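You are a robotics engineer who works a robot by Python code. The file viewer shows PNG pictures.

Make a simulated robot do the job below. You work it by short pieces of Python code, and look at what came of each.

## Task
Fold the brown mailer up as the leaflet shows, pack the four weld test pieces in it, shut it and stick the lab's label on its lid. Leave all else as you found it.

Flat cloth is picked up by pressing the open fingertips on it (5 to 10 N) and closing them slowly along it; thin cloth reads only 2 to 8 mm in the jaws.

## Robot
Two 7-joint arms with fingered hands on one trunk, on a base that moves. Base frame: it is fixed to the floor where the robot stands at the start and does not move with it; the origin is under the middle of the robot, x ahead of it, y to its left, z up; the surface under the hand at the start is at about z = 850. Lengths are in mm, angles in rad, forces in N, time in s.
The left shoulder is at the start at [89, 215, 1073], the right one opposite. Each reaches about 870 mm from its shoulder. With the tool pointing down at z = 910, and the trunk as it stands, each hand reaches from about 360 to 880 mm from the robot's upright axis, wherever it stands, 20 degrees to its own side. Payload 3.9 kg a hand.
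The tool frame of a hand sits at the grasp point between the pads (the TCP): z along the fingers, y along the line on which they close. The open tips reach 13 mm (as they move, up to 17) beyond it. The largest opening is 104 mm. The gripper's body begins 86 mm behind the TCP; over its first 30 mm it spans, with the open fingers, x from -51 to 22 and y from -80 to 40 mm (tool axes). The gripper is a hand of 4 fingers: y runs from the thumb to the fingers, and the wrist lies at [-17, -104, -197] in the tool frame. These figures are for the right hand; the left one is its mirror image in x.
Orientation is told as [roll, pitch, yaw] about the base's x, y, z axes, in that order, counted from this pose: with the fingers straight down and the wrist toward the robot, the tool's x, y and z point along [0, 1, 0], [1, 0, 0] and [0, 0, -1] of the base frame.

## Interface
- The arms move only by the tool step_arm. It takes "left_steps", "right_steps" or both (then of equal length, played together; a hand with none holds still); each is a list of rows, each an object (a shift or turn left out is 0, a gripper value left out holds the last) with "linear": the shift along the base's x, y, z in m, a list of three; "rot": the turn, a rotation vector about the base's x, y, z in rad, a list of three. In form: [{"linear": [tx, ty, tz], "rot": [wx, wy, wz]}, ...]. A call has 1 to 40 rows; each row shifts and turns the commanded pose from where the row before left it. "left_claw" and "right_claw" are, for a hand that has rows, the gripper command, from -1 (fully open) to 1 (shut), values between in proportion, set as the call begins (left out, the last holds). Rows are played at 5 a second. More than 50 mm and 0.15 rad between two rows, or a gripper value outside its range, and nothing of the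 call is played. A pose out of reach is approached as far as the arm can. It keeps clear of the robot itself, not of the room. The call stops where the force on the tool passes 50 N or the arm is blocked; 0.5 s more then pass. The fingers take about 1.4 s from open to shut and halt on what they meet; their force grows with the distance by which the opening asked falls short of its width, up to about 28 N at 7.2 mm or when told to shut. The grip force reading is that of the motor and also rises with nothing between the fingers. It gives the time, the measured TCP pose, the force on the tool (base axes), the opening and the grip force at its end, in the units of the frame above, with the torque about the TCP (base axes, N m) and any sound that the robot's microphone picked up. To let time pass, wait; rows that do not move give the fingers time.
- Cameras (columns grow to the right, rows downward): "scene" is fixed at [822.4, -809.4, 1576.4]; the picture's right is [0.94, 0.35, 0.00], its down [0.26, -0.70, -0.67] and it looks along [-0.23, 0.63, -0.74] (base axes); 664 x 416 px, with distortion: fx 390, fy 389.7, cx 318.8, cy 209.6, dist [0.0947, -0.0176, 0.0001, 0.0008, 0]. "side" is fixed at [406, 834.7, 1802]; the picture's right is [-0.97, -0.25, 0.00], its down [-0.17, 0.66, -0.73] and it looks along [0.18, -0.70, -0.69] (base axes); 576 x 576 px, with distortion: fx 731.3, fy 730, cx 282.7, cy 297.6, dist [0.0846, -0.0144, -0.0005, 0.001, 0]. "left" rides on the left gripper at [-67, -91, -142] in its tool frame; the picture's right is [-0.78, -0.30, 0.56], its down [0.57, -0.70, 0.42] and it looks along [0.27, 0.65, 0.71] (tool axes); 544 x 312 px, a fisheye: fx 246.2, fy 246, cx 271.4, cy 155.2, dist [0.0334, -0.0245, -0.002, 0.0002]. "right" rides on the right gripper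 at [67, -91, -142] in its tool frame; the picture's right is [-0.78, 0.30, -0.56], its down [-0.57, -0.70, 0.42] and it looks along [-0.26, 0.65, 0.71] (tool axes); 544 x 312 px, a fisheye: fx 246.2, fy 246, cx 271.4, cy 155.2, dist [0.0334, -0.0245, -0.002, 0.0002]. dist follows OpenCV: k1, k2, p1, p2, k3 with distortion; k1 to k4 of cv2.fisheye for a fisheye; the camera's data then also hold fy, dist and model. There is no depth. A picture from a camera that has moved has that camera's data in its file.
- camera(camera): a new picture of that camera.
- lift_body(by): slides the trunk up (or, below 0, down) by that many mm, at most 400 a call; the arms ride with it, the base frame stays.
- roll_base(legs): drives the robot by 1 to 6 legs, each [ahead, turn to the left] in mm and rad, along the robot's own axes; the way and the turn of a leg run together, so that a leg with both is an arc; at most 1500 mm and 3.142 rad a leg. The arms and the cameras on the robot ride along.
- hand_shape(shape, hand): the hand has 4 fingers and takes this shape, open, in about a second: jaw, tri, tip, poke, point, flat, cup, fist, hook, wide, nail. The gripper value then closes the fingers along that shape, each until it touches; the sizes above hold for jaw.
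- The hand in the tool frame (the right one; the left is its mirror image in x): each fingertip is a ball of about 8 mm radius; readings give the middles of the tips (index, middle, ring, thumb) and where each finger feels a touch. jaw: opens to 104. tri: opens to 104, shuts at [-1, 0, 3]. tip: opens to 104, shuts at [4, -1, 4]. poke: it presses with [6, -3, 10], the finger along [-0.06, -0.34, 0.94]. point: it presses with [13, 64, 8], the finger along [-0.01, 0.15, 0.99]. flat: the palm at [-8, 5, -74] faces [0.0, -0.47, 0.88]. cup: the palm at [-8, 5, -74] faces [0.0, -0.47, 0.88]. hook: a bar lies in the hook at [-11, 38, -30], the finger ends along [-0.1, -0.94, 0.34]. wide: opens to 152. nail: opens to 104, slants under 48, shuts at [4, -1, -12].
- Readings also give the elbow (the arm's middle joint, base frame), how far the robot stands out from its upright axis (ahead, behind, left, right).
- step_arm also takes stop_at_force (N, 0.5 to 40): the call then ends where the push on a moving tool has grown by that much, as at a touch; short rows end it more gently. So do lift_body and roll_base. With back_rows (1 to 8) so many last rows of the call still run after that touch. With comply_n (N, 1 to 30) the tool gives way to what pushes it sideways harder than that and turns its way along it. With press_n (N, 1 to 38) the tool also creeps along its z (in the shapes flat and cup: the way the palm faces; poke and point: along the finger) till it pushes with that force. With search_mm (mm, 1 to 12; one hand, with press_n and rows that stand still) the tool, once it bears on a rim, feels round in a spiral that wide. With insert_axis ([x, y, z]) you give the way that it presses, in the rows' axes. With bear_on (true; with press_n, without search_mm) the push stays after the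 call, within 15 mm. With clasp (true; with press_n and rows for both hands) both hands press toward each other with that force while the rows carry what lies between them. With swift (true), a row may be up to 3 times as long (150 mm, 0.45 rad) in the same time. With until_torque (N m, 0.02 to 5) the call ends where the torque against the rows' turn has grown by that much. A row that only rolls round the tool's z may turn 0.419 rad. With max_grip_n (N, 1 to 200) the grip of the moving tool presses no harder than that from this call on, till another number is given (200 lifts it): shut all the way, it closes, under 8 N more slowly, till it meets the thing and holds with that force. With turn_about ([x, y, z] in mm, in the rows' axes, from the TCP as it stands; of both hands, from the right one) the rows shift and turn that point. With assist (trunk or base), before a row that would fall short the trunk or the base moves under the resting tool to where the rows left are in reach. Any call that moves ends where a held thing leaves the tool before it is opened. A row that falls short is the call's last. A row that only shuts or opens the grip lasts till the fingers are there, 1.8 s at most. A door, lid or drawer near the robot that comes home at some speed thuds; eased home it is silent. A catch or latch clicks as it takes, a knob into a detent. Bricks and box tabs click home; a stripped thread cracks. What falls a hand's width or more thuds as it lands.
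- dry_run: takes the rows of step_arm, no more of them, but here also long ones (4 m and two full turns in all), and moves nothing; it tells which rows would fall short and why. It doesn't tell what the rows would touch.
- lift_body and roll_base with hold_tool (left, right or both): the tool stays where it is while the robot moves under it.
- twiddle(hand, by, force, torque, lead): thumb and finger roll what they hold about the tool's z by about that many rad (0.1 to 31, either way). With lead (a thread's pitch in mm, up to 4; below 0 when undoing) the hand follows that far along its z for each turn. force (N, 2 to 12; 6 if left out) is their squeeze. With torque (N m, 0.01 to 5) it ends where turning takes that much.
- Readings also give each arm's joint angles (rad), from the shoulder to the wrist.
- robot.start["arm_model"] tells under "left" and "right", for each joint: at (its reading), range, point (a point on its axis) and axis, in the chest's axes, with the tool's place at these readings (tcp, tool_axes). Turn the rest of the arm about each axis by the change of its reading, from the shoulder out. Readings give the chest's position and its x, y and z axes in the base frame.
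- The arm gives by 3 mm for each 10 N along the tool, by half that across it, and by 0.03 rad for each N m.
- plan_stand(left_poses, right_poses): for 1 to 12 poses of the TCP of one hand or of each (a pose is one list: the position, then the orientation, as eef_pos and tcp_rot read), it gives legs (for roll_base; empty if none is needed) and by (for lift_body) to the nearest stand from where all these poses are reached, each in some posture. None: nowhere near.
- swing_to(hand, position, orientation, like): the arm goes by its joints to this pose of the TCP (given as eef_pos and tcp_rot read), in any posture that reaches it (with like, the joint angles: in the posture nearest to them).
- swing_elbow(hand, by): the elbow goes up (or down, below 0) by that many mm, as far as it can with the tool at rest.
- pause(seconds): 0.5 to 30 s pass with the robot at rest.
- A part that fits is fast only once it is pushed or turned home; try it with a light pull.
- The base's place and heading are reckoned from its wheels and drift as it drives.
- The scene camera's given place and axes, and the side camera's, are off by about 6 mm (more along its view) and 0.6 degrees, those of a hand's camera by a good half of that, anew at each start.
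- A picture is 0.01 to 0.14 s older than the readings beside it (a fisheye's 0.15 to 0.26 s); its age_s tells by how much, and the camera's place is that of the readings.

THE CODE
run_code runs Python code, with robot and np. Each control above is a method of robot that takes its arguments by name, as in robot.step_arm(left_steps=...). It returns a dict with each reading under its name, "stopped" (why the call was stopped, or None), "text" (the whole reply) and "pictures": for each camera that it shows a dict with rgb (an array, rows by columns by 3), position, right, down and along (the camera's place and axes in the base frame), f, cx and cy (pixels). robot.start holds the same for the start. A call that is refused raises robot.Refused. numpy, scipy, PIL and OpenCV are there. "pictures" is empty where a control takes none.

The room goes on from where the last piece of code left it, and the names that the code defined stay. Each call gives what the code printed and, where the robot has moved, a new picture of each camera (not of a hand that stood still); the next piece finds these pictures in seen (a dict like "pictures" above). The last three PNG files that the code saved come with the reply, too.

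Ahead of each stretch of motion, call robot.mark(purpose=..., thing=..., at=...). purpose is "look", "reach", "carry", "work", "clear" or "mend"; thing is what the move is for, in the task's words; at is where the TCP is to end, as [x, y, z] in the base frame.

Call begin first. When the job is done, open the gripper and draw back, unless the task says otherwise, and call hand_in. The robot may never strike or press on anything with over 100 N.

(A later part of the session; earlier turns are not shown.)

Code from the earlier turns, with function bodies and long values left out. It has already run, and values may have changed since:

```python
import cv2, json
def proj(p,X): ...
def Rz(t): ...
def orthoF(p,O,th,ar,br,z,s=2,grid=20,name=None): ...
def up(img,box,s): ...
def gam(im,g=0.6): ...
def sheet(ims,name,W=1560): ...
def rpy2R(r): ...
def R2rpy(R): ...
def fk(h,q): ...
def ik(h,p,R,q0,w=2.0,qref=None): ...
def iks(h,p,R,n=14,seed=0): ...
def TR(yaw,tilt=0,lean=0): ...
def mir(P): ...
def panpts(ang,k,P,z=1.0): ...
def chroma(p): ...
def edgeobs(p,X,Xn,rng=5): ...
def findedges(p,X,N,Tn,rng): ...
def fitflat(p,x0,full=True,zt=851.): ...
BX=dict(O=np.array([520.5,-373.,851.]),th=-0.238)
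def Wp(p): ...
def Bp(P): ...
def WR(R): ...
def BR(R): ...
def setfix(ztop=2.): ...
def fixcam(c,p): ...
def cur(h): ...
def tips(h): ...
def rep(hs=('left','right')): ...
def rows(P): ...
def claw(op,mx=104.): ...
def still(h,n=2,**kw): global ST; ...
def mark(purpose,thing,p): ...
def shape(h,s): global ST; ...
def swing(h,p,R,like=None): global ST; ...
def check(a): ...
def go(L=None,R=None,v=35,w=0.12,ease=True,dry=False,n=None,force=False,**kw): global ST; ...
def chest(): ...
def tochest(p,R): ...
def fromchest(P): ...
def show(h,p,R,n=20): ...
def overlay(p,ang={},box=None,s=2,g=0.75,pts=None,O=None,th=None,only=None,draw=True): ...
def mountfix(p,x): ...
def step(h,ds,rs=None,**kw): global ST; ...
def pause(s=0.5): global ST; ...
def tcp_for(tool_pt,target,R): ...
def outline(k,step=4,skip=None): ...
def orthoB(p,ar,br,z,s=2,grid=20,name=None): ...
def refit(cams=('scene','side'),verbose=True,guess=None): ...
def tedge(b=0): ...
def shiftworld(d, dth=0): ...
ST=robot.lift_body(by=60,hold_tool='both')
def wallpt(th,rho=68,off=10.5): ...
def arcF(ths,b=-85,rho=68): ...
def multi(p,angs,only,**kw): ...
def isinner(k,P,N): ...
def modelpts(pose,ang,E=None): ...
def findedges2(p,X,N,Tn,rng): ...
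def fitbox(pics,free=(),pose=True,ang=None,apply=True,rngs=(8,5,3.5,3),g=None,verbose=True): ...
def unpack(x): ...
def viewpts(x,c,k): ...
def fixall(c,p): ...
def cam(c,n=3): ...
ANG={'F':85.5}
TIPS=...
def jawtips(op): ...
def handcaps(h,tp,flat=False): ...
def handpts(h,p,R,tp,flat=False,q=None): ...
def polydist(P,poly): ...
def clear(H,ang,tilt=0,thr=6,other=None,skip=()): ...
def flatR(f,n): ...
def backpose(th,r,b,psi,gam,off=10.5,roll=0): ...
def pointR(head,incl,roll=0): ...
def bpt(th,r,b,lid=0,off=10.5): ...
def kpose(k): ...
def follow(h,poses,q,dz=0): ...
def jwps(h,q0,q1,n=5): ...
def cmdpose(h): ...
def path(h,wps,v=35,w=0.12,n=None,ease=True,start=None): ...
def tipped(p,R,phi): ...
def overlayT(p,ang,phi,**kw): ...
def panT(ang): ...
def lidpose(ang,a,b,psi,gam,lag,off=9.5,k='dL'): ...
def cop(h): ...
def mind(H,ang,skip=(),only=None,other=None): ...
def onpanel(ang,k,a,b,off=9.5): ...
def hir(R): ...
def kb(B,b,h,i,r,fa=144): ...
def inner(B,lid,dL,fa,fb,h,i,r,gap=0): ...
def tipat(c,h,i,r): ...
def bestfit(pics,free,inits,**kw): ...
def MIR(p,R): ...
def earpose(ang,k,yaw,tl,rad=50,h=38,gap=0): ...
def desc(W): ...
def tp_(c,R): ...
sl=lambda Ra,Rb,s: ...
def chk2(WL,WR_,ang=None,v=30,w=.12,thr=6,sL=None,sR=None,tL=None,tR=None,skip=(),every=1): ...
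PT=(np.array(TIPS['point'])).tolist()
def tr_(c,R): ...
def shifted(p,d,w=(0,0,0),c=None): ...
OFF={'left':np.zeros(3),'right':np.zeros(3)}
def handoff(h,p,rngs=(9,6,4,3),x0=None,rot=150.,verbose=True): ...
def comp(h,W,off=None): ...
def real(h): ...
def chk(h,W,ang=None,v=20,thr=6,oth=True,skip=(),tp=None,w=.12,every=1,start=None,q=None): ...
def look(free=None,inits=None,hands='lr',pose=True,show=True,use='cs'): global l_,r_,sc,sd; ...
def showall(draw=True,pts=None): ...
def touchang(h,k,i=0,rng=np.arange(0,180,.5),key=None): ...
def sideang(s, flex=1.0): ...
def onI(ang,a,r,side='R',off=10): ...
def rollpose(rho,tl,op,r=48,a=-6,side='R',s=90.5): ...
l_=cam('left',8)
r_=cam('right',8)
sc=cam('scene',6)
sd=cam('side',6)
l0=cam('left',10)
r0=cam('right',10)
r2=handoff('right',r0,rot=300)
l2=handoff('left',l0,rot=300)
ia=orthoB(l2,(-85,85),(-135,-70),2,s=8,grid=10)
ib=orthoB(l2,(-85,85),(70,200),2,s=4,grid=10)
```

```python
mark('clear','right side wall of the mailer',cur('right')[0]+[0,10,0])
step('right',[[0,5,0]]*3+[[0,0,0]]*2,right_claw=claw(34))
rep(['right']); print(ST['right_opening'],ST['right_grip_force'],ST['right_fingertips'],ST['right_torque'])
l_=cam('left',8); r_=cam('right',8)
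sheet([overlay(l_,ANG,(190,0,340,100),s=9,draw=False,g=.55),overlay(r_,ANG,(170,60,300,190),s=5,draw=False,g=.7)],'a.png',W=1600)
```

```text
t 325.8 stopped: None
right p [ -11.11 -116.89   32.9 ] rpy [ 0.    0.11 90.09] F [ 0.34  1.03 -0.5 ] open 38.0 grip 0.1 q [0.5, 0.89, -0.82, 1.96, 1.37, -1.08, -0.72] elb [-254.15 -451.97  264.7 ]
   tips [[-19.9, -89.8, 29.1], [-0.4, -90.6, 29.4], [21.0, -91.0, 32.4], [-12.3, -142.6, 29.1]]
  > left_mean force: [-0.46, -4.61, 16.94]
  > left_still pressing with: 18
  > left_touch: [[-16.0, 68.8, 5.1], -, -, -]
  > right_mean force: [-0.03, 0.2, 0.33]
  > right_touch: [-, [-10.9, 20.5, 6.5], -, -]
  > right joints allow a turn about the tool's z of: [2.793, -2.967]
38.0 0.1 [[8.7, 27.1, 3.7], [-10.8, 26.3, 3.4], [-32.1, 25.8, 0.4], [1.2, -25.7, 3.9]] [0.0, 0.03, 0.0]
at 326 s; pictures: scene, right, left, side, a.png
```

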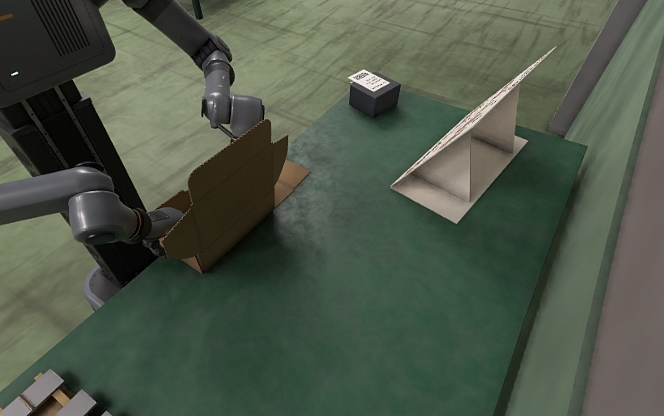

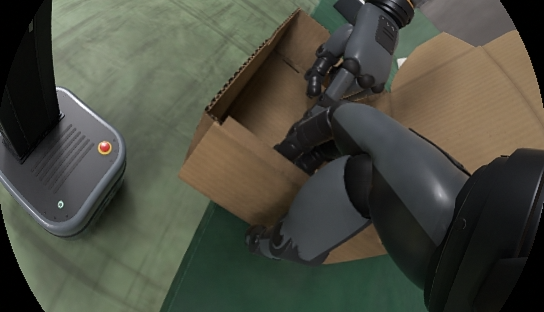

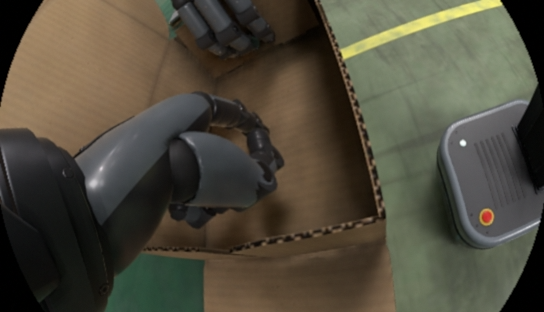

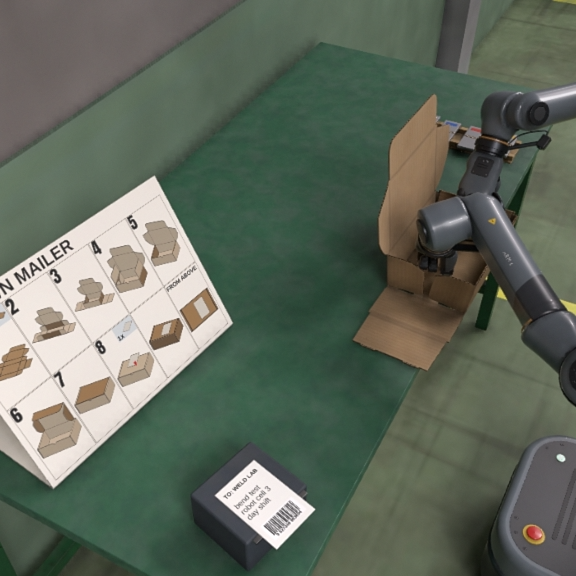

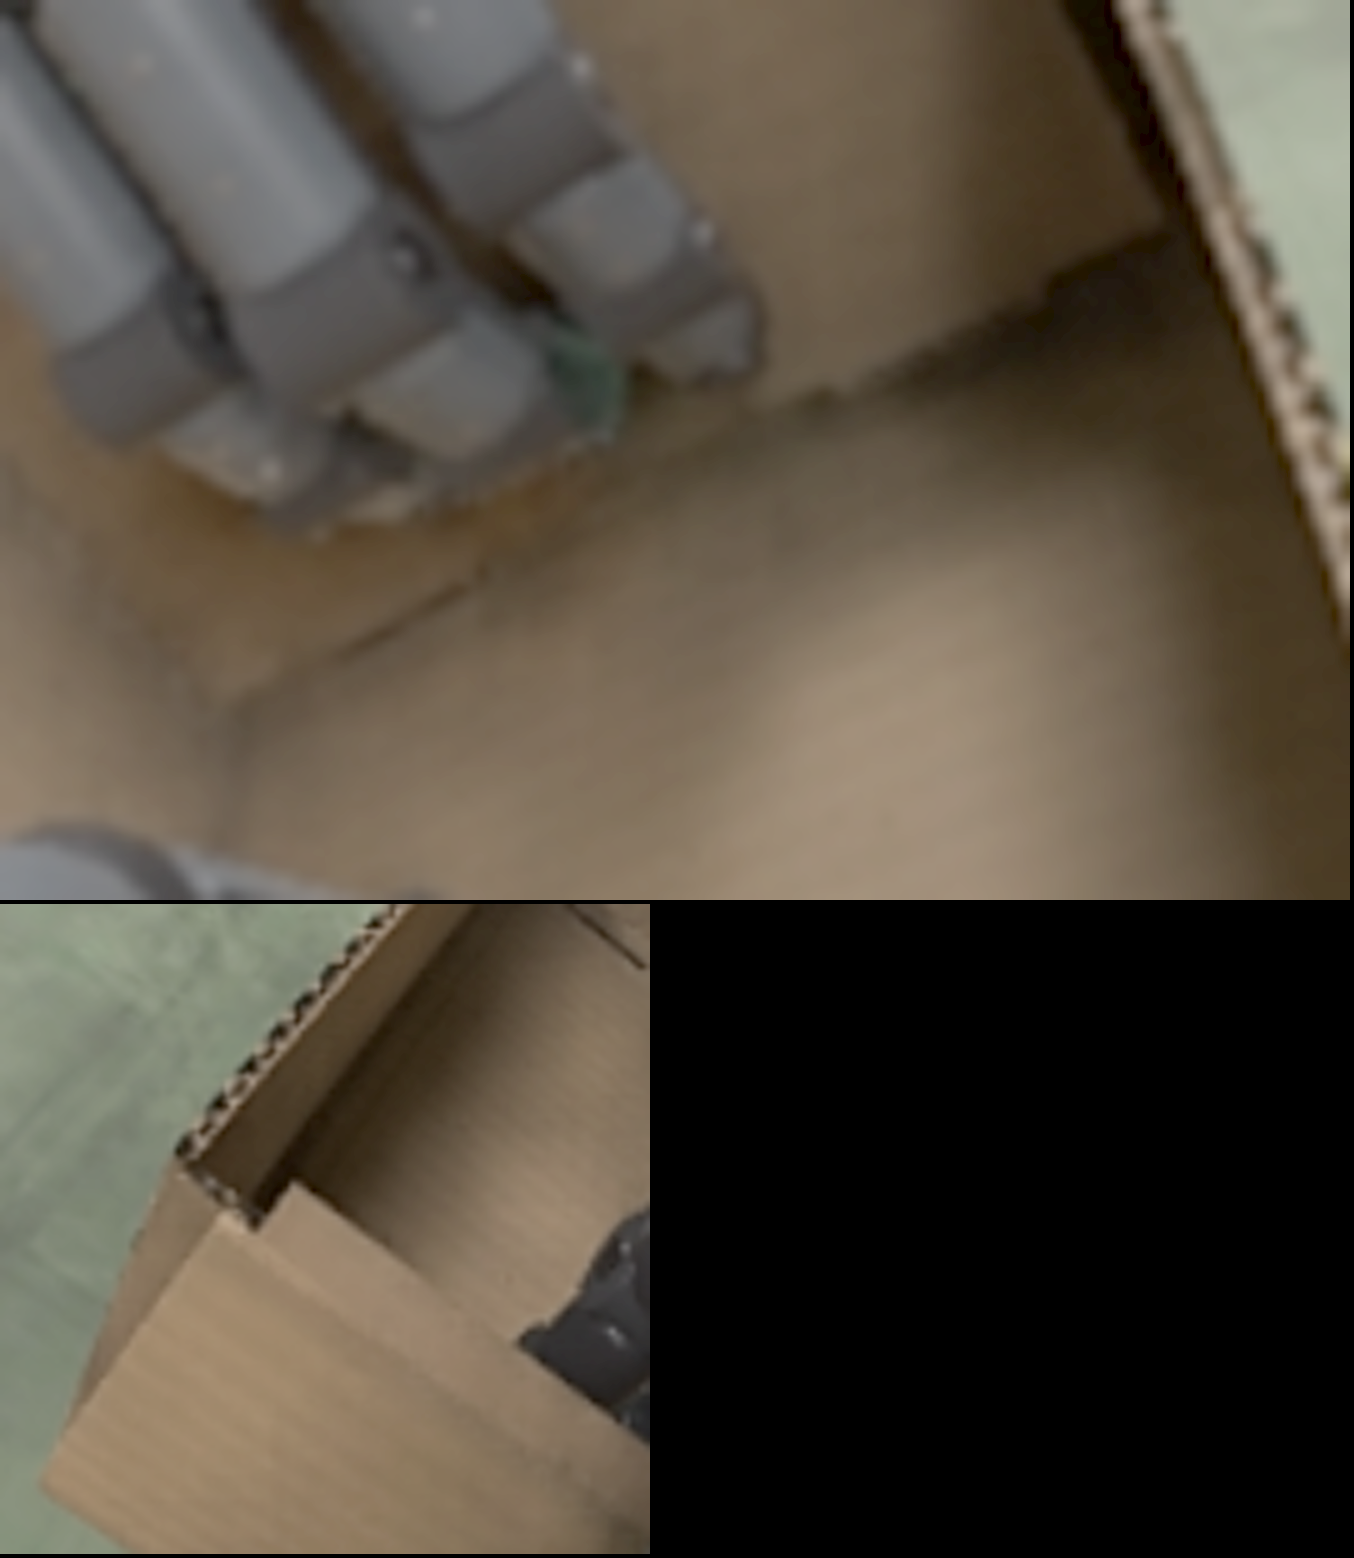

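```python
def plane(p,o,u,v,ur,vr,s=10,grid=5,g=.6):
    U=np.arange(ur[0],ur[1],np.sign(ur[1]-ur[0])/s); V=np.arange(vr[1],vr[0],-1/s*np.sign(vr[1]-vr[0])); UU,VV=np.meshgrid(U,V)
    X=np.array(o,float)+UU[...,None]*np.array(u,float)+VV[...,None]*np.array(v,float); X=X.reshape(-1,3)
    uv=proj(p,BX['O']+X@Rz(BX['th']).T).reshape(*UU.shape,2).astype(np.float32)
    im=gam(cv2.remap(p['rgb'],uv[...,0],uv[...,1],cv2.INTER_CUBIC),g).copy(); ov=im.copy()
    for x in range(int(np.ceil(min(ur)/grid))*grid,int(max(ur))+1,grid):
        c=int(abs(x-ur[0])*s); cv2.line(ov,(c,0),(c,im.shape[0]),(255,255,255),1)
        if x%(2*grid)==0: cv2.putText(im,str(x),(c+2,12),0,.4,(255,255,0),1); cv2.putText(ov,str(x),(c+2,12),0,.4,(255,255,0),1)
    for y in range(int(np.ceil(min(vr)/grid))*grid,int(max(vr))+1,grid):
        c=int(abs(vr[1]-y)*s); cv2.line(ov,(0,c),(im.shape[1],c),(255,255,255),1)
        if y%(2*grid)==0: cv2.putText(im,str(y),(2,c-2),0,.4,(255,255,0),1); cv2.putText(ov,str(y),(2,c-2),0,.4,(255,255,0),1)
    return (im*.8+ov*.2).astype(np.uint8)
print(Bp(r2['position']),Bp(l2['position']))
A1=plane(r2,[0,0,80],[0,1,0],[1,0,0],(-95,-135),(-95,-35),s=11)
A2=plane(l2,[72,0,0],[0,1,0],[0,0,1],(-85,-135),(-5,95),s=8)
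A3=plane(l2,[0,-110,0],[1,0,0],[0,0,1],(85,-85),(-10,95),s=5)
sheet([A1,A2,A3,overlay(r2,ANG,(170,60,300,190),s=5,g=.7)],'a.png',W=1600)
```

```text
[ -80.11 -214.65  171.91] [-94.87 130.76 154.55]
at 326 s; pictures: a.png
```

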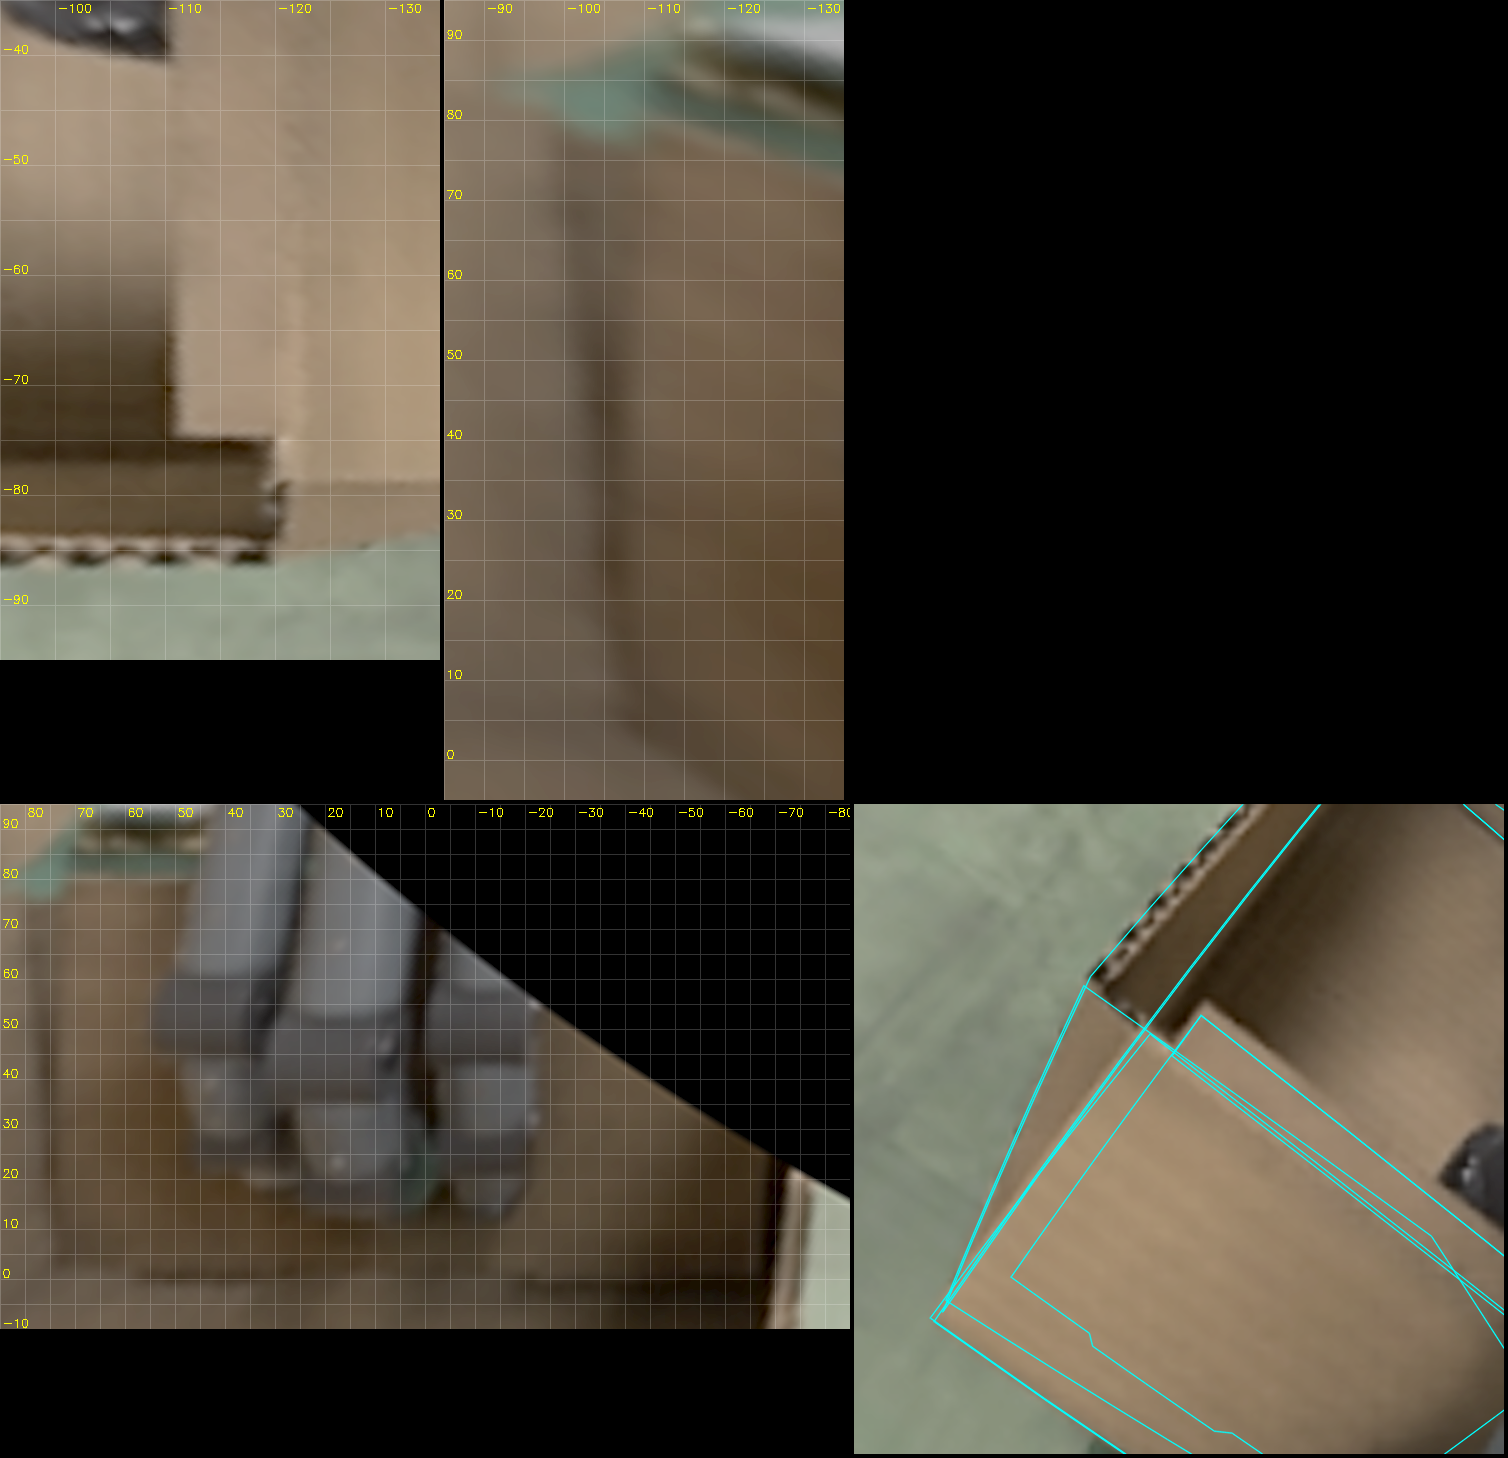

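```python
mark('work','right inner side panel of the mailer',cur('right')[0]+[0,-12,-12])
step('right',[[0,-4,-4]]*3)
rep(['right'])
still('right',12,right_claw=1)
rep(['right']); print(ST['right_opening'],ST['right_grip_force'],ST['right_fingertips'],ST['right_torque'])
l_=cam('left',8); r_=cam('right',8)
sheet([overlay(l_,ANG,(190,0,340,100),s=9,draw=False,g=.55),overlay(r_,ANG,(170,60,300,190),s=5,draw=False,g=.7)],'a.png',W=1600)
```

```text
t 326.9 stopped: None
right p [ -10.77 -130.08   21.  ] rpy [-0.11  0.   90.09] F [0.04 2.09 0.7 ] open 35.0 grip 0.2 q [0.48, 0.9, -0.81, 1.94, 1.38, -1.06, -0.77] elb [-259.43 -454.26  265.1 ]
   tips [[-20.0, -104.6, 15.9], [0.1, -104.5, 17.2], [21.8, -105.1, 21.3], [-11.9, -155.8, 17.1]]
  > left_still pressing with: 18
  > left_touch: [[-15.6, 69.1, 5.4], -, -, -]
  > right_touch: [[8.9, 19.8, 5.6], -, -, -]
  > right joints allow a turn about the tool's z of: [2.793, -2.967]
t 332.6 stopped: None
right p [ -11.06 -130.16   20.2 ] rpy [-0.06  0.06 90.15] F [-2.41 -0.67 -2.1 ] open 14.4 grip 27.8 q [0.48, 0.89, -0.81, 1.94, 1.38, -1.06, -0.77] elb [-263.87 -453.94  266.9 ]
   tips [[-19.7, -111.5, 17.4], [-1.2, -109.9, 16.8], [20.4, -110.3, 19.9], [-10.8, -130.2, 20.0]]
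  > left_mean force: [-0.55, -5.8, 17.55]
  > left_still pressing with: 18
  > left_touch: [[-15.8, 68.1, 5.9], -, -, -]
  > right_mean force: [-0.28, 0.73, 0.21]
  > right_touch: [[9.4, 14.8, 3.9], [-10.7, 14.3, 2.8], [-30.9, 14.1, 0.6], [0.1, 5.5, 0.5]]
  > right joints allow a turn about the tool's z of: [2.793, -2.967]
14.4 27.8 [[8.6, 18.7, 2.8], [-9.9, 20.2, 3.4], [-31.5, 19.8, 0.3], [-0.3, 0.0, 0.2]] [0.0, 0.02, 0.07]
at 333 s; pictures: scene, right, side, a.png
```

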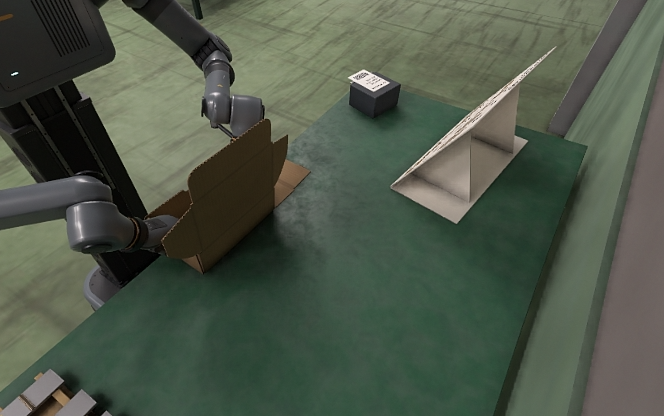

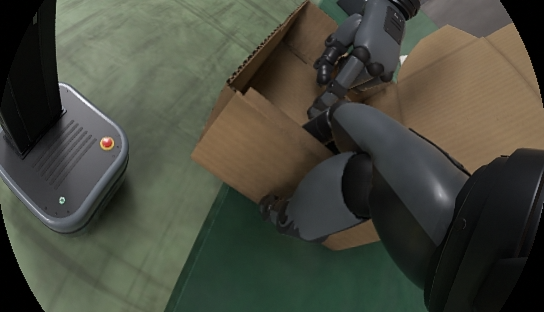

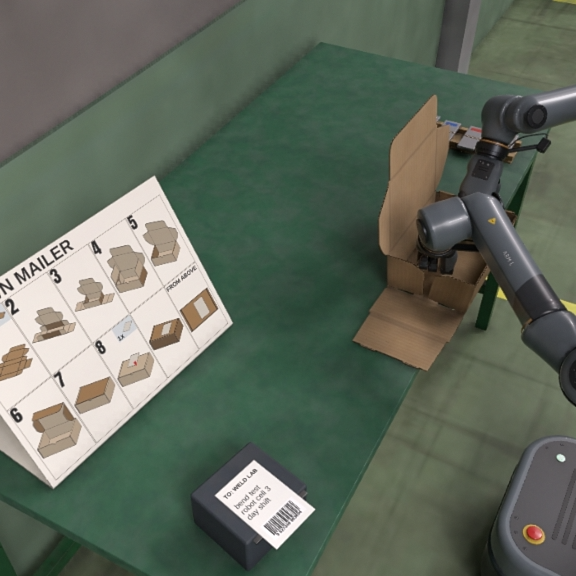

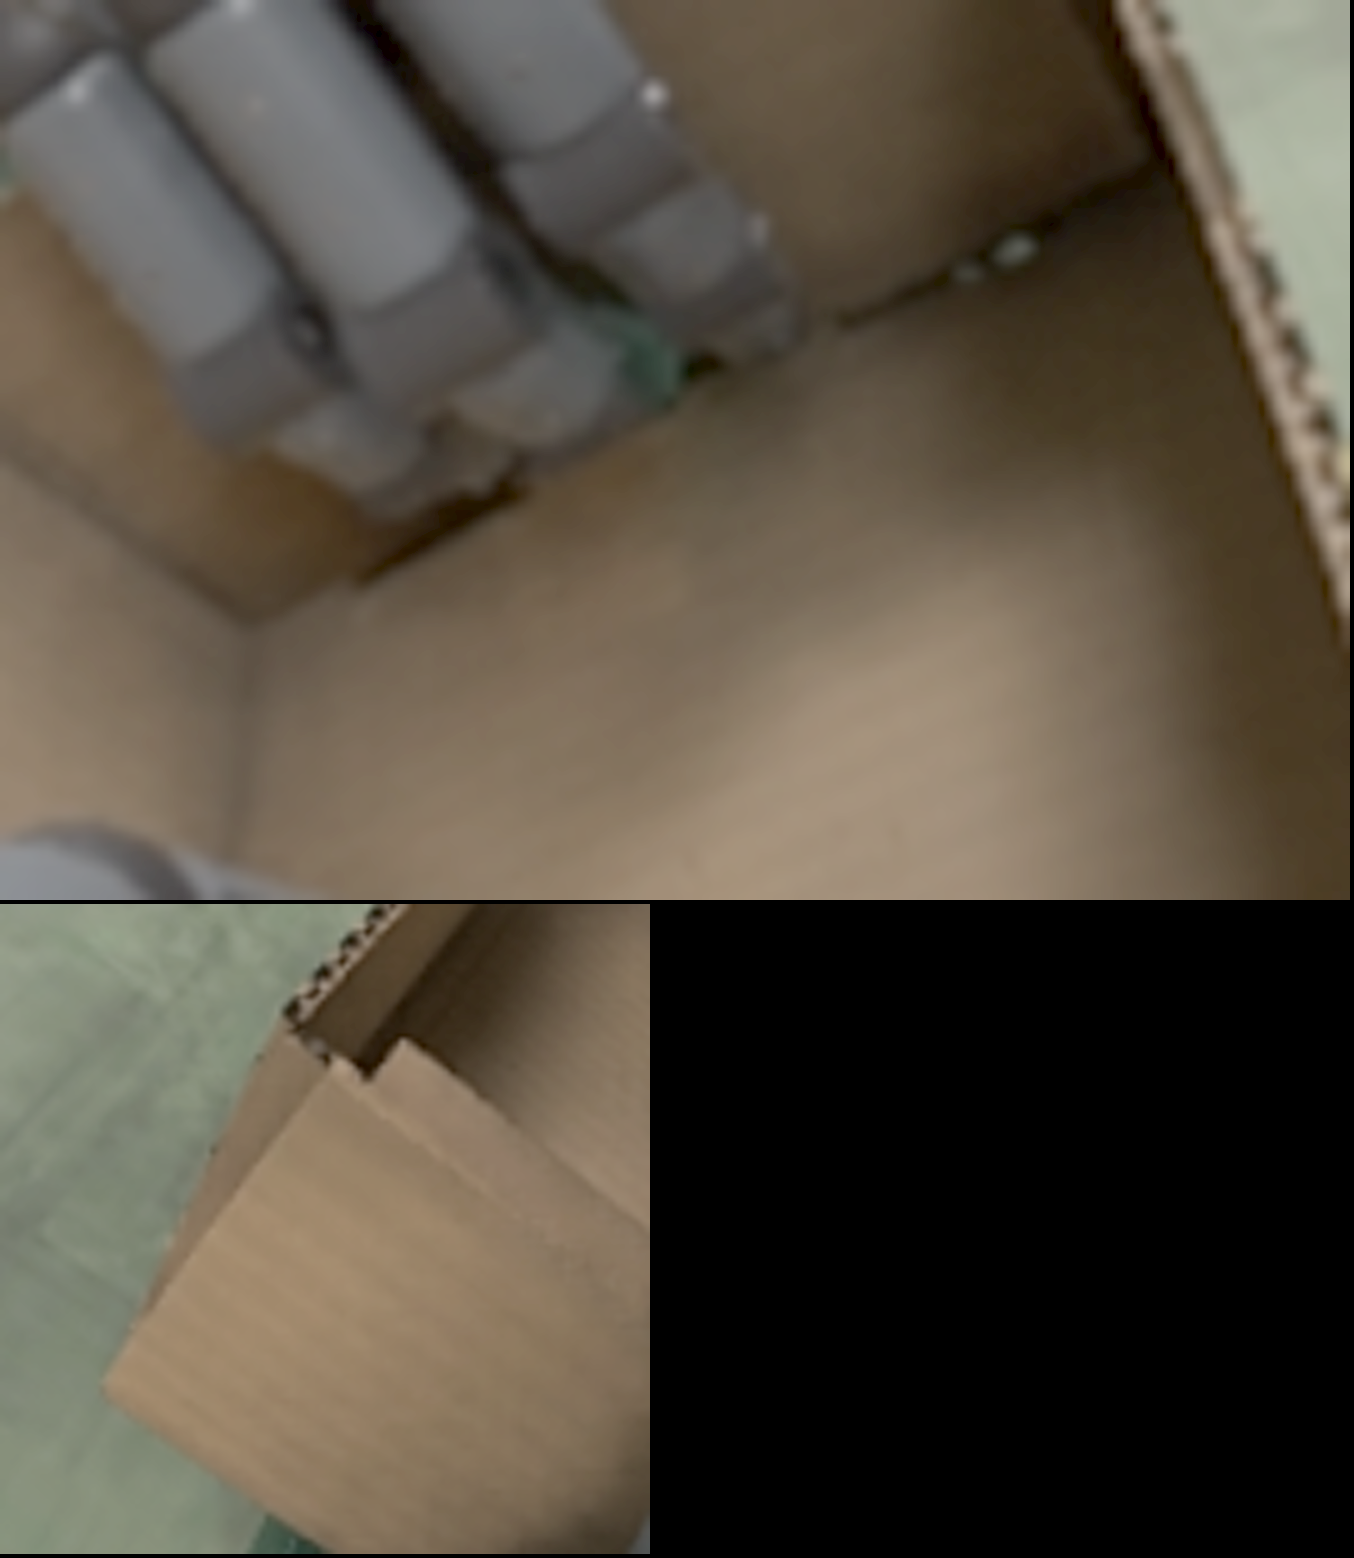

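```python
step('right',[[0,0,-1.5]]*2+[[0,0,0]]*1)
rep(['right'])
l3=cam('left',6)
mark('clear','right side wall of the mailer',cur('right')[0]+[0,8,0])
step('right',[[0,3,0]]*3+[[0,0,0]]*1,right_claw=claw(26))
rep(['right']); print(ST['right_opening'],ST['right_grip_force'],ST['right_fingertips'],ST['right_torque'])
l_=cam('left',8); r_=cam('right',8)
sheet([overlay(l3,ANG,(190,0,340,100),s=5,draw=False,g=.55),overlay(l_,ANG,(190,0,340,100),s=5,draw=False,g=.55),overlay(r_,ANG,(170,60,300,190),s=5,draw=False,g=.7)],'a.png',W=1600)
```

```text
t 333.9 stopped: None
right p [ -11.2  -129.68   19.7 ] rpy [-0.11 -0.06 90.26] F [ 0.43 -0.81  1.4 ] open 13.9 grip 28.2 q [0.48, 0.89, -0.82, 1.93, 1.38, -1.06, -0.77] elb [-262.57 -455.65  265.3 ]
   tips [[-19.9, -111.0, 16.9], [-1.4, -109.4, 16.3], [18.8, -108.9, 20.3], [-11.8, -130.8, 19.0]]
  > left_still pressing with: 18
  > left_touch: [[-16.0, 68.8, 6.2], -, -, -]
  > right_touch: [[9.4, 14.5, 3.1], [-11.5, 13.5, 3.4], [-31.4, 14.1, -0.6], [0.1, 5.2, 1.3]]
  > right joints allow a turn about the tool's z of: [2.793, -2.967]
t 335.1 stopped: None
right p [ -11.08 -123.73   18.4 ] rpy [-0.11  0.06 90.15] F [ 0.91 -1.41  0.7 ] open 26.0 grip 0.0 q [0.49, 0.88, -0.83, 1.93, 1.36, -1.06, -0.75] elb [-259.38 -450.31  261.3 ]
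   tips [[-19.9, -98.7, 15.5], [0.3, -98.6, 15.4], [19.8, -100.4, 20.1], [-11.1, -132.8, 16.3]]
  > left_still pressing with: 18
  > left_touch: [[-15.8, 68.1, 5.9], -, -, -]
  > right_touch: [-, -, [-30.7, 17.0, 1.7], [0.4, -2.9, 0.9]]
  > right joints allow a turn about the tool's z of: [2.793, -2.967]
26.0 0.0 [[8.8, 25.1, 2.9], [-11.4, 25.1, 3.0], [-30.9, 23.2, -1.7], [0.0, -9.1, 2.1]] [0.01, -0.02, 0.05]
at 336 s; pictures: scene, right, side, a.png
```

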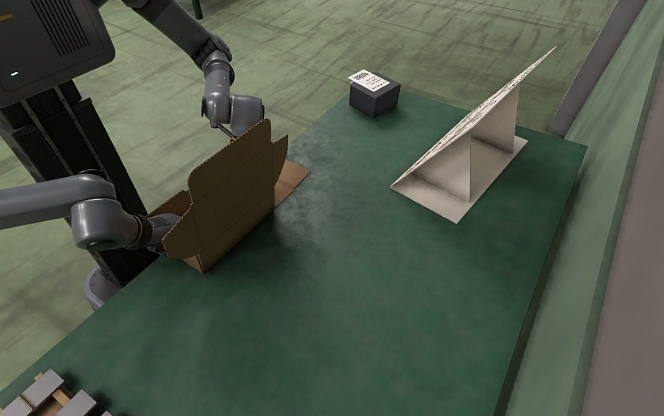

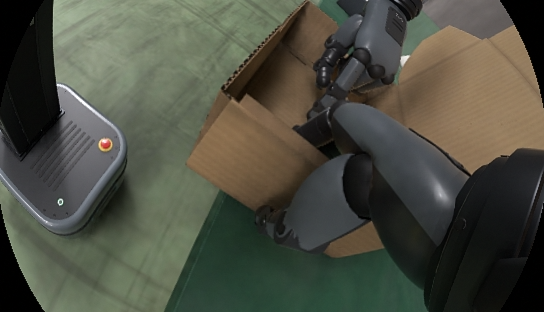

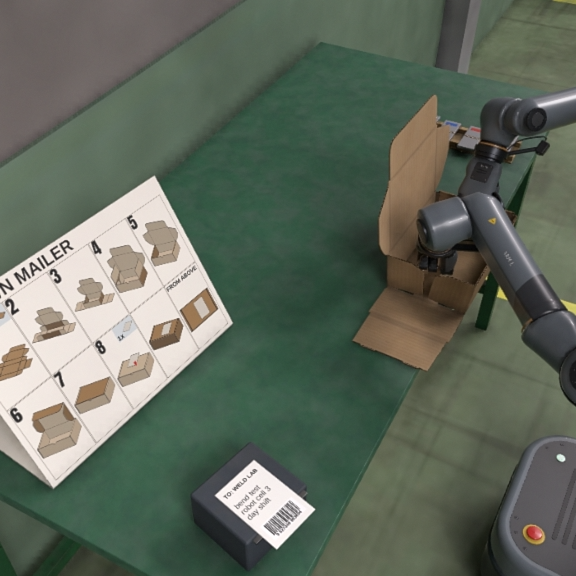

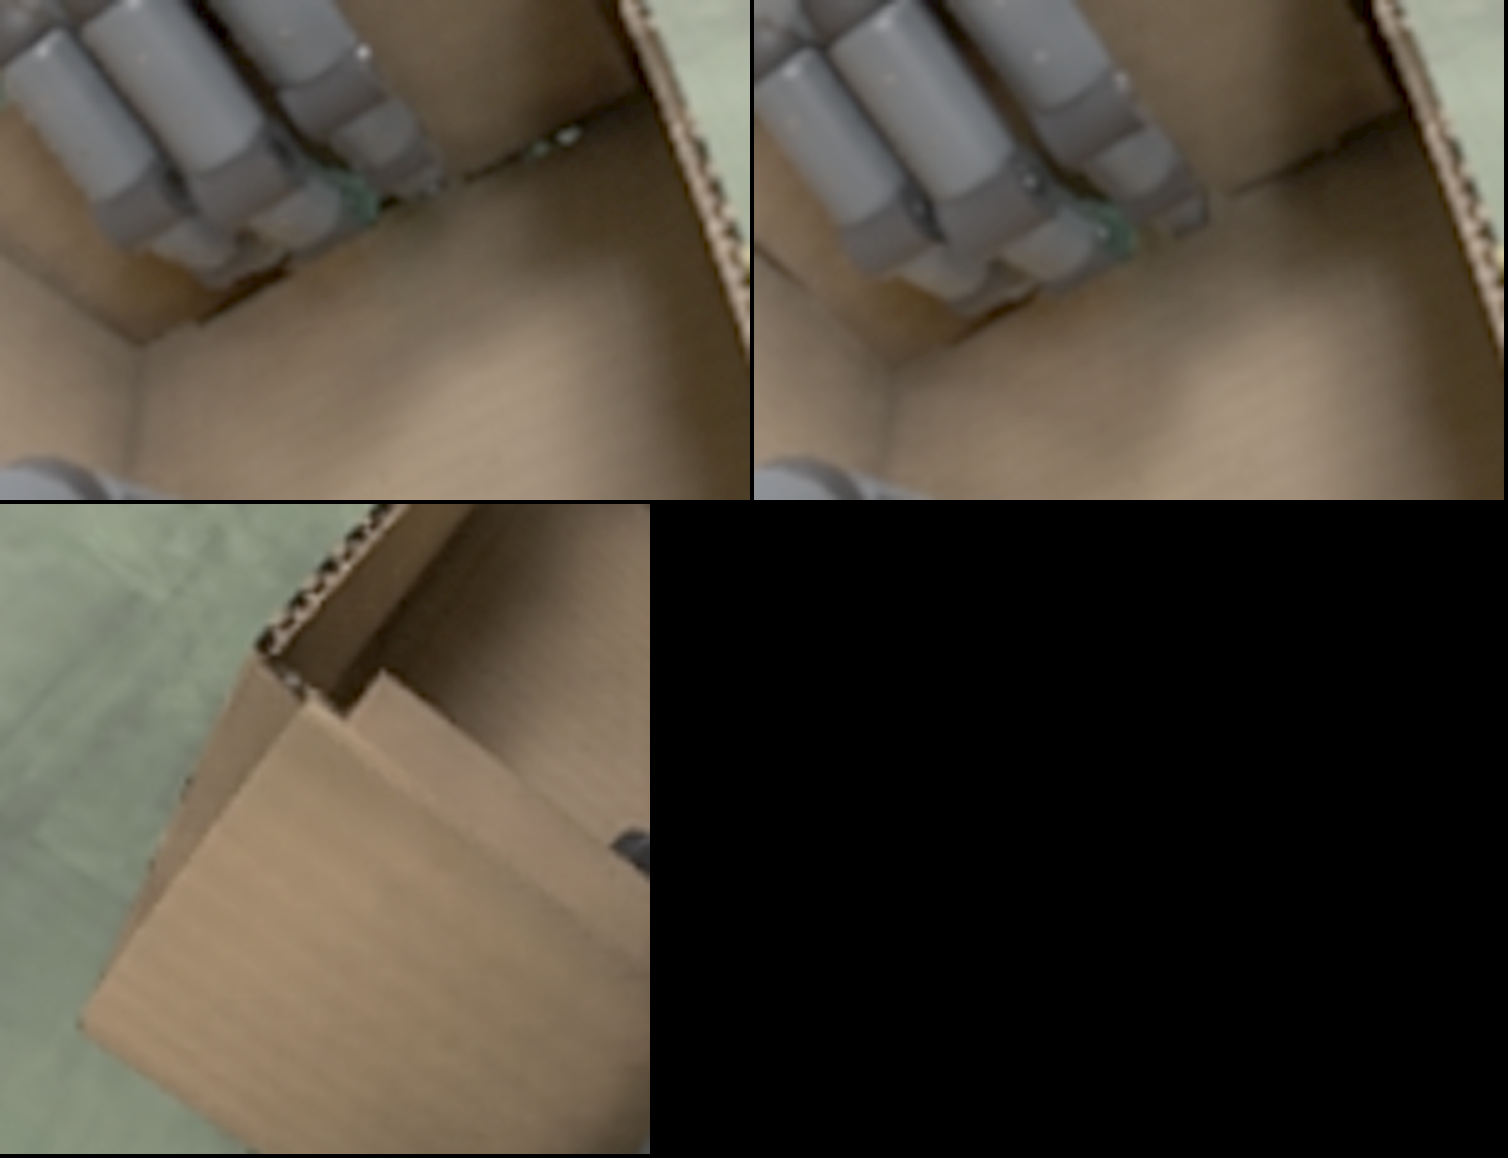

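```python
OFF['right']=np.array([6.5,5,2.]); OFF['left']=np.array([0,2,-2.])
ANG.update(SR=90,TR=80,IR=100)
pR=np.array([15,-125,22.]); RR=TR(90,0); tpR=[[8.6,19,2.8],[-10,20,3.4],[-31.5,20,.3],[0,0,0]]
qR,e,ptsR=follow('right',[(pR,RR)],ST['right_joint angles'])[0]
HR=handpts('right',pR,RR,tpR,q=ptsR); print(qR,clear(HR,ANG,thr=14))
PTL=(np.array(TIPS['point'])*[-1,1,1]).tolist()
for yaw in (-20,-35,-50):
  for tl in (-5,5,15):
    p,R=tp_([-27,-114,90],TR(yaw,tl)); q,e,pts=follow('left',path('left',[(p,R)],60,.3),ST['left_joint angles'])[-1]
    print(yaw,tl,round(e,1),q.round(2),clear(handpts('left',p,R,PTL,q=pts),ANG,thr=15,other=HR))
print(tedge(-114))
```

```text
[ 0.54  0.84 -0.82  1.84  1.41 -1.08 -0.8 ] {'middle/table': 9.6, 'index/table': 10.2, 'ring/table': 12.7, 'thumb/table': 12.5, 'middle/base': 7.6, 'index/base': 8.2, 'ring/base': 10.7, 'thumb/base': 11.2, 'index/eFR': 7.9, 'thumb/eFR': 12.5, 'index1/eBR': 12.6, 'middle/eBR': 3.8, 'thumb/eBR': -4.7, 'ring1/eBR': 9.1, 'ring/eBR': 3.1, 'index/eBR': 3.5, 'index1/SR': 8.0, 'index/SR': 3.5, 'middle/SR': 4.5, 'thumb/SR': -5.0, 'ring1/SR': 9.5, 'ring/SR': 4.5, 'middle1/SR': 13.5, 'palm/TR': 13.4, 'middle1/TR': 6.6, 'ring1/TR': 2.4, 'index1/TR': 0.9, 'palm/IR': 13.4, 'index1/IR': 0.9, 'index/IR': -3.9, 'middle/IR': -2.9, 'thumb/IR': 2.4, 'ring1/IR': 2.4, 'ring/IR': -2.9, 'middle1/IR': 6.6}
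-20 -5 0.0 [ 0.13  0.13 -0.96  2.13 -0.16 -1.64  0.63] {'index/TR': 13.5, 'index/IR': 13.5, 'index/hand': 6.9}
-20 5 0.0 [-0.07  0.13 -0.98  2.14 -0.38 -1.38  0.57] {'index/TR': 13.5, 'index/IR': 13.5, 'index/hand': 6.9}
-20 15 0.0 [-0.3   0.09 -0.96  2.11 -0.59 -1.05  0.5 ] {'index/TR': 13.5, 'index/IR': 13.5, 'index/hand': 6.9}
-35 -5 0.0 [ 0.18  0.24 -0.88  2.18  0.09 -1.57  0.42] {'index/TR': 10.7, 'index/IR': 10.7, 'index/hand': 0.4}
-35 5 0.0 [-0.01  0.24 -0.88  2.21 -0.07 -1.32  0.32] {'index/TR': 10.7, 'index/IR': 10.7, 'index/hand': 0.4}
-35 15 0.0 [-0.22  0.19 -0.85  2.21 -0.19 -1.02  0.19] {'index/TR': 10.7, 'index/IR': 10.7, 'index/hand': 0.4}
-50 -5 0.0 [ 0.26  0.34 -0.81  2.18  0.36 -1.5   0.19] {'index/SR': 14.0, 'index/TR': 6.9, 'index/IR': 6.9, 'index/hand': -5.6}
-50 5 0.0 [ 0.09  0.35 -0.78  2.22  0.28 -1.28  0.09] {'index/SR': 14.0, 'index/TR': 6.9, 'index/IR': 6.9, 'index/hand': -5.6}
-50 15 0.0 [-0.09  0.33 -0.74  2.23  0.25 -1.03 -0.06] {'index/SR': 14.0, 'index/TR': 6.9, 'index/IR': 6.9, 'index/hand': -5.6}
-36.94446904105507
at 336 s; pictures: none, as the robot has not moved
```

```python
def ftips(h): return (np.array(ST[h+'_fingertips'])*([-1,1,1] if h=='left' else [1,1,1])).tolist()
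def Hnow(h): return handpts(h,*real(h),ftips(h),q=fromchest(fk(h,ST[h+'_joint angles'])[2]))
def chk(h,W,ang=None,v=20,thr=6,oth=True,skip=(),tp=None,w=.12,every=1,start=None,q=None,Ho=None):
    ang=ang or ANG
    P=path(h,W,v,w,start=start or real(h)); o='right' if h=='left' else 'left'
    if Ho is None and oth: Ho=Hnow(o)
    F=follow(h,P,ST[h+'_joint angles'] if q is None else q)
    for i,((p,R),(q_,e,pts)) in enumerate(zip(P,F)):
        if i%every and i!=len(P)-1: continue
        H=handpts(h,p,R,tp or ftips(h),q=pts)
        print(i,p.round(0),'e',round(e,1),q_.round(2),clear(H,ang,thr=thr,other=Ho,skip=skip))
    return F[-1][0]
def chk2(WL,WR_,ang=None,v=30,w=.12,thr=6,sL=None,sR=None,tL=None,tR=None,skip=(),every=1):
    ang=ang or ANG; sL=sL or real('left'); sR=sR or real('right')
    N=max(len(path('left',WL,v,w,start=sL)),len(path('right',WR_,v,w,start=sR)))-1
    PL=path('left',WL,v,w,N,start=sL); PR=path('right',WR_,v,w,N,start=sR)
    FL=follow('left',PL,ST['left_joint angles']); FR=follow('right',PR,ST['right_joint angles'])
    for i in range(0,N+1):
        if i%every and i!=N: continue
        HL=handpts('left',*PL[i],tL or ftips('left'),q=FL[i][2]); HR=handpts('right',*PR[i],tR or ftips('right'),q=FR[i][2])
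        print(i,'L',PL[i][0].round(0),round(FL[i][1],1),clear(HL,ang,thr=thr,skip=skip),'R',PR[i][0].round(0),round(FR[i][1],1),clear(HR,ang,thr=thr,other=HL,skip=skip))
    print(FL[-1][0],FR[-1][0])
for yaw in (-10,-20,-35,-50):
  for tl in (-5,10):
    p,R=tp_([-27,-114,90],TR(yaw,tl)); q,e,pts=follow('left',path('left',[(p,R)],60,.3),ST['left_joint angles'])[-1]
    print(yaw,tl,round(e,1),q.round(2),clear(handpts('left',p,R,PT,q=pts),ANG,thr=25,other=HR))
sheet([overlay(r_,ANG,s=2.5,g=.7,pts=[[-27,-114,90],[-27,-114,81]],draw=False)],'a.png')
```

```text
-10 -5 0.0 [ 0.11  0.06 -1.    2.07 -0.3  -1.7   0.77] {'index/eFR': 4.8, 'index/SR': 1.9, 'index/TR': -0.6, 'index/IR': -0.6, 'index/hand': 14.1}
-10 10 0.0 [-0.18  0.05 -1.04  2.05 -0.67 -1.3   0.73] {'index/eFR': 4.8, 'thumb/eFR': 21.0, 'index/SR': 1.9, 'thumb/SR': 19.3, 'index/TR': -0.6, 'thumb/TR': 17.4, 'index/IR': -0.6, 'thumb/IR': 17.4, 'index/hand': 14.5}
-20 -5 0.0 [ 0.13  0.13 -0.96  2.13 -0.16 -1.64  0.63] {'index/eFR': 4.8, 'index/SR': 1.9, 'index/TR': -0.6, 'index/IR': -0.6, 'index/hand': 14.0}
-20 10 0.0 [-0.18  0.12 -0.97  2.13 -0.49 -1.23  0.54] {'index/eFR': 4.8, 'thumb/eFR': 22.4, 'index/SR': 1.9, 'thumb/SR': 21.3, 'index/TR': -0.6, 'thumb/TR': 17.9, 'index/IR': -0.6, 'thumb/IR': 17.9, 'index/hand': 14.5}
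-35 -5 0.0 [ 0.18  0.24 -0.88  2.18  0.09 -1.57  0.42] {'index/eFR': 4.8, 'index/SR': 1.9, 'index/TR': -0.6, 'index/IR': -0.6, 'index/hand': 13.6}
-35 10 0.0 [-0.11  0.22 -0.87  2.21 -0.14 -1.18  0.26] {'index/eFR': 4.8, 'index/SR': 1.9, 'index/TR': -0.6, 'thumb/TR': 20.9, 'index/IR': -0.6, 'thumb/IR': 20.9, 'index/hand': 14.5}
-50 -5 0.0 [ 0.26  0.34 -0.81  2.18  0.36 -1.5   0.19] {'index/eFR': 4.8, 'index/SR': 1.9, 'index/TR': -0.6, 'index/IR': -0.6, 'middle1/hand': 22.8, 'middle/hand': 24.3, 'index/hand': 12.7}
-50 10 0.0 [-0.    0.34 -0.76  2.23  0.25 -1.16  0.02] {'index/eFR': 4.8, 'index/SR': 1.9, 'index/TR': -0.6, 'index/IR': -0.6, 'index/hand': 14.5}
at 336 s; pictures: a.png
```

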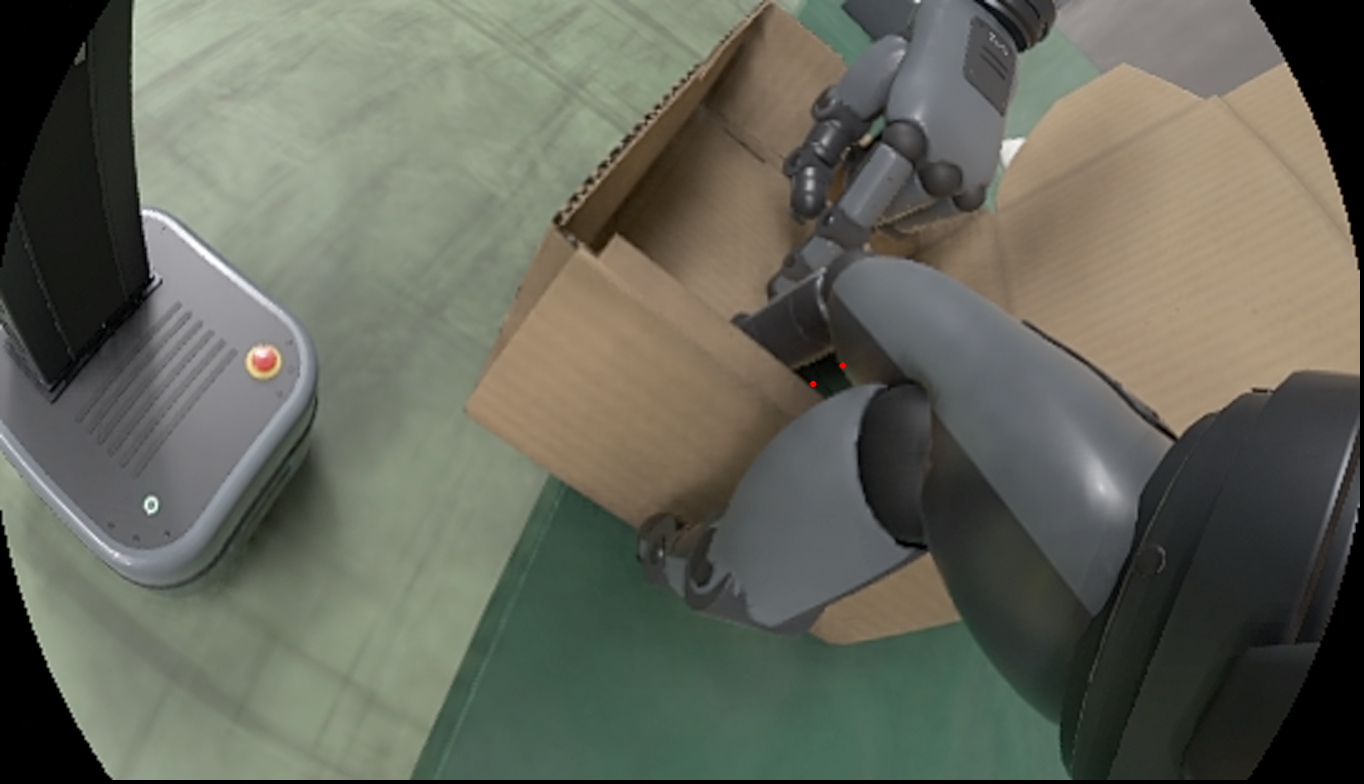

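```python
Rp=TR(-35,-3); Rl=cur('left')[1]
LP=[tp_([2,5,60],sl(Rl,Rp,.1)),tp_([-8,-30,110],sl(Rl,Rp,.45)),tp_([-24,-90,116],sl(Rl,Rp,.9)),tp_([-27,-113,102],Rp)]
chk('left',LP,v=25,Ho=HR,thr=10,every=2)
mark('work','right inner side panel of the mailer',[6.5,-130,21])
step('right',[[6,-2,1]]*3)
still('right',3,right_claw=1)
rep(['right'])
W_=comp('left',LP); mark('reach','top of the right side wall',W_[-1][0]); go(L=W_,v=25)
rep()
look(['B','SR'],hands='',show=False)
r_=handoff('right',r_,rot=300); l_=handoff('left',l_,rot=300)
t=real('left')[0]+real('left')[1]@np.array(ST['left_fingertips'][0]); print(t); showall(pts=[t])
```

```text
0 [-4. 78. 12.] e 0.0 [ 0.22  0.63 -0.56  1.97  0.91 -1.26 -0.48] {'index/table': -3.6, 'index/base': -5.6}
2 [-6. 76. 35.] e 0.0 [ 0.22  0.64 -0.54  2.03  0.91 -1.3  -0.42] {}
4 [-15.  63.  77.] e 0.0 [ 0.23  0.63 -0.52  2.15  0.85 -1.37 -0.26] {}
6 [-32.  34. 112.] e 0.0 [ 0.23  0.57 -0.57  2.27  0.7  -1.46 -0.01] {}
8 [-51.  -5. 118.] e 0.0 [ 0.22  0.48 -0.7   2.31  0.45 -1.5   0.22] {}
10 [-67. -48. 118.] e 0.0 [ 0.24  0.37 -0.85  2.28  0.22 -1.56  0.43] {}
12 [-71. -67. 105.] e 0.0 [ 0.24  0.33 -0.92  2.23  0.13 -1.54  0.5 ] {'index/hand': 9.8}
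t 337.9 stopped: None
right p [   2.82 -126.73   21.8 ] rpy [ 0.06 -0.06 90.49] F [-2.44  0.57 -0.4 ] open 15.1 grip 27.4 q [0.52, 0.86, -0.81, 1.87, 1.4, -1.08, -0.79] elb [-247.95 -443.61  263.9 ]
   tips [[-5.3, -110.1, 18.8], [14.1, -109.9, 19.2], [34.0, -109.1, 21.2], [1.8, -129.3, 21.4]]
  > left_mean force: [0.22, -4.31, 17.71]
  > left_still pressing with: 18
  > left_touch: [[-16.6, 68.9, 5.0], -, -, -]
  > right_mean force: [-2.5, 1.05, 0.0]
  > right_touch: [[7.1, 11.9, 2.8], [-10.9, 11.0, 3.0], [-31.1, 12.0, -0.5], [0.1, 1.9, 0.0]]
  > right joints allow a turn about the tool's z of: [2.793, -2.793]
t 341.0 stopped: None
left p [-75.18 -65.43 102.6 ] rpy [ -0.11   5.9  -34.99] F [-0.14 -0.25  0.3 ] open 96.0 grip 0.0 q [0.28, 0.35, -0.93, 2.22, 0.18, -1.58, 0.54] elb [-308.12  258.73  163.6 ]
   tips [[-31.5, -111.5, 96.1], [-69.6, -55.6, 159.2], [-60.8, -39.0, 164.1], [-59.0, -99.1, 124.7]]
right p [   6.92 -127.66   22.  ] rpy [ 0.11  0.06 90.2 ] F [ 0.05 -0.19 -1.  ] open 14.7 grip 27.9 q [0.52, 0.86, -0.81, 1.87, 1.4, -1.08, -0.79] elb [-247.95 -443.61  263.9 ]
   tips [[-1.1, -111.0, 19.0], [18.3, -110.9, 19.4], [38.0, -111.5, 22.5], [5.9, -130.3, 21.6]]
  > right_touch: [[7.7, 12.5, 2.6], [-10.9, 10.8, 3.0], [-31.4, 11.1, -0.8], [1.4, 2.1, -0.2]]
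  > left joints allow a turn about the tool's z of: [2.967, -1.047]
pose [6.41 1.7 ] -1.5 deg; {'B': (83.6, 0.0), 'SR': (86.0, 0.7)} med 0.2 n 447 {'B': 15, 'SR': 20}
right real-read [4.7 5.7 0.9] [-0.02 -1.82 -1.46] med 0.21 126
left real-read [-0.5  5.6 -6.1] [ 0.33 -2.49 -0.24] med 0.14 162
[ -35.51 -108.59   89.97]
at 341 s; pictures: scene, right, left, side, a.png
```

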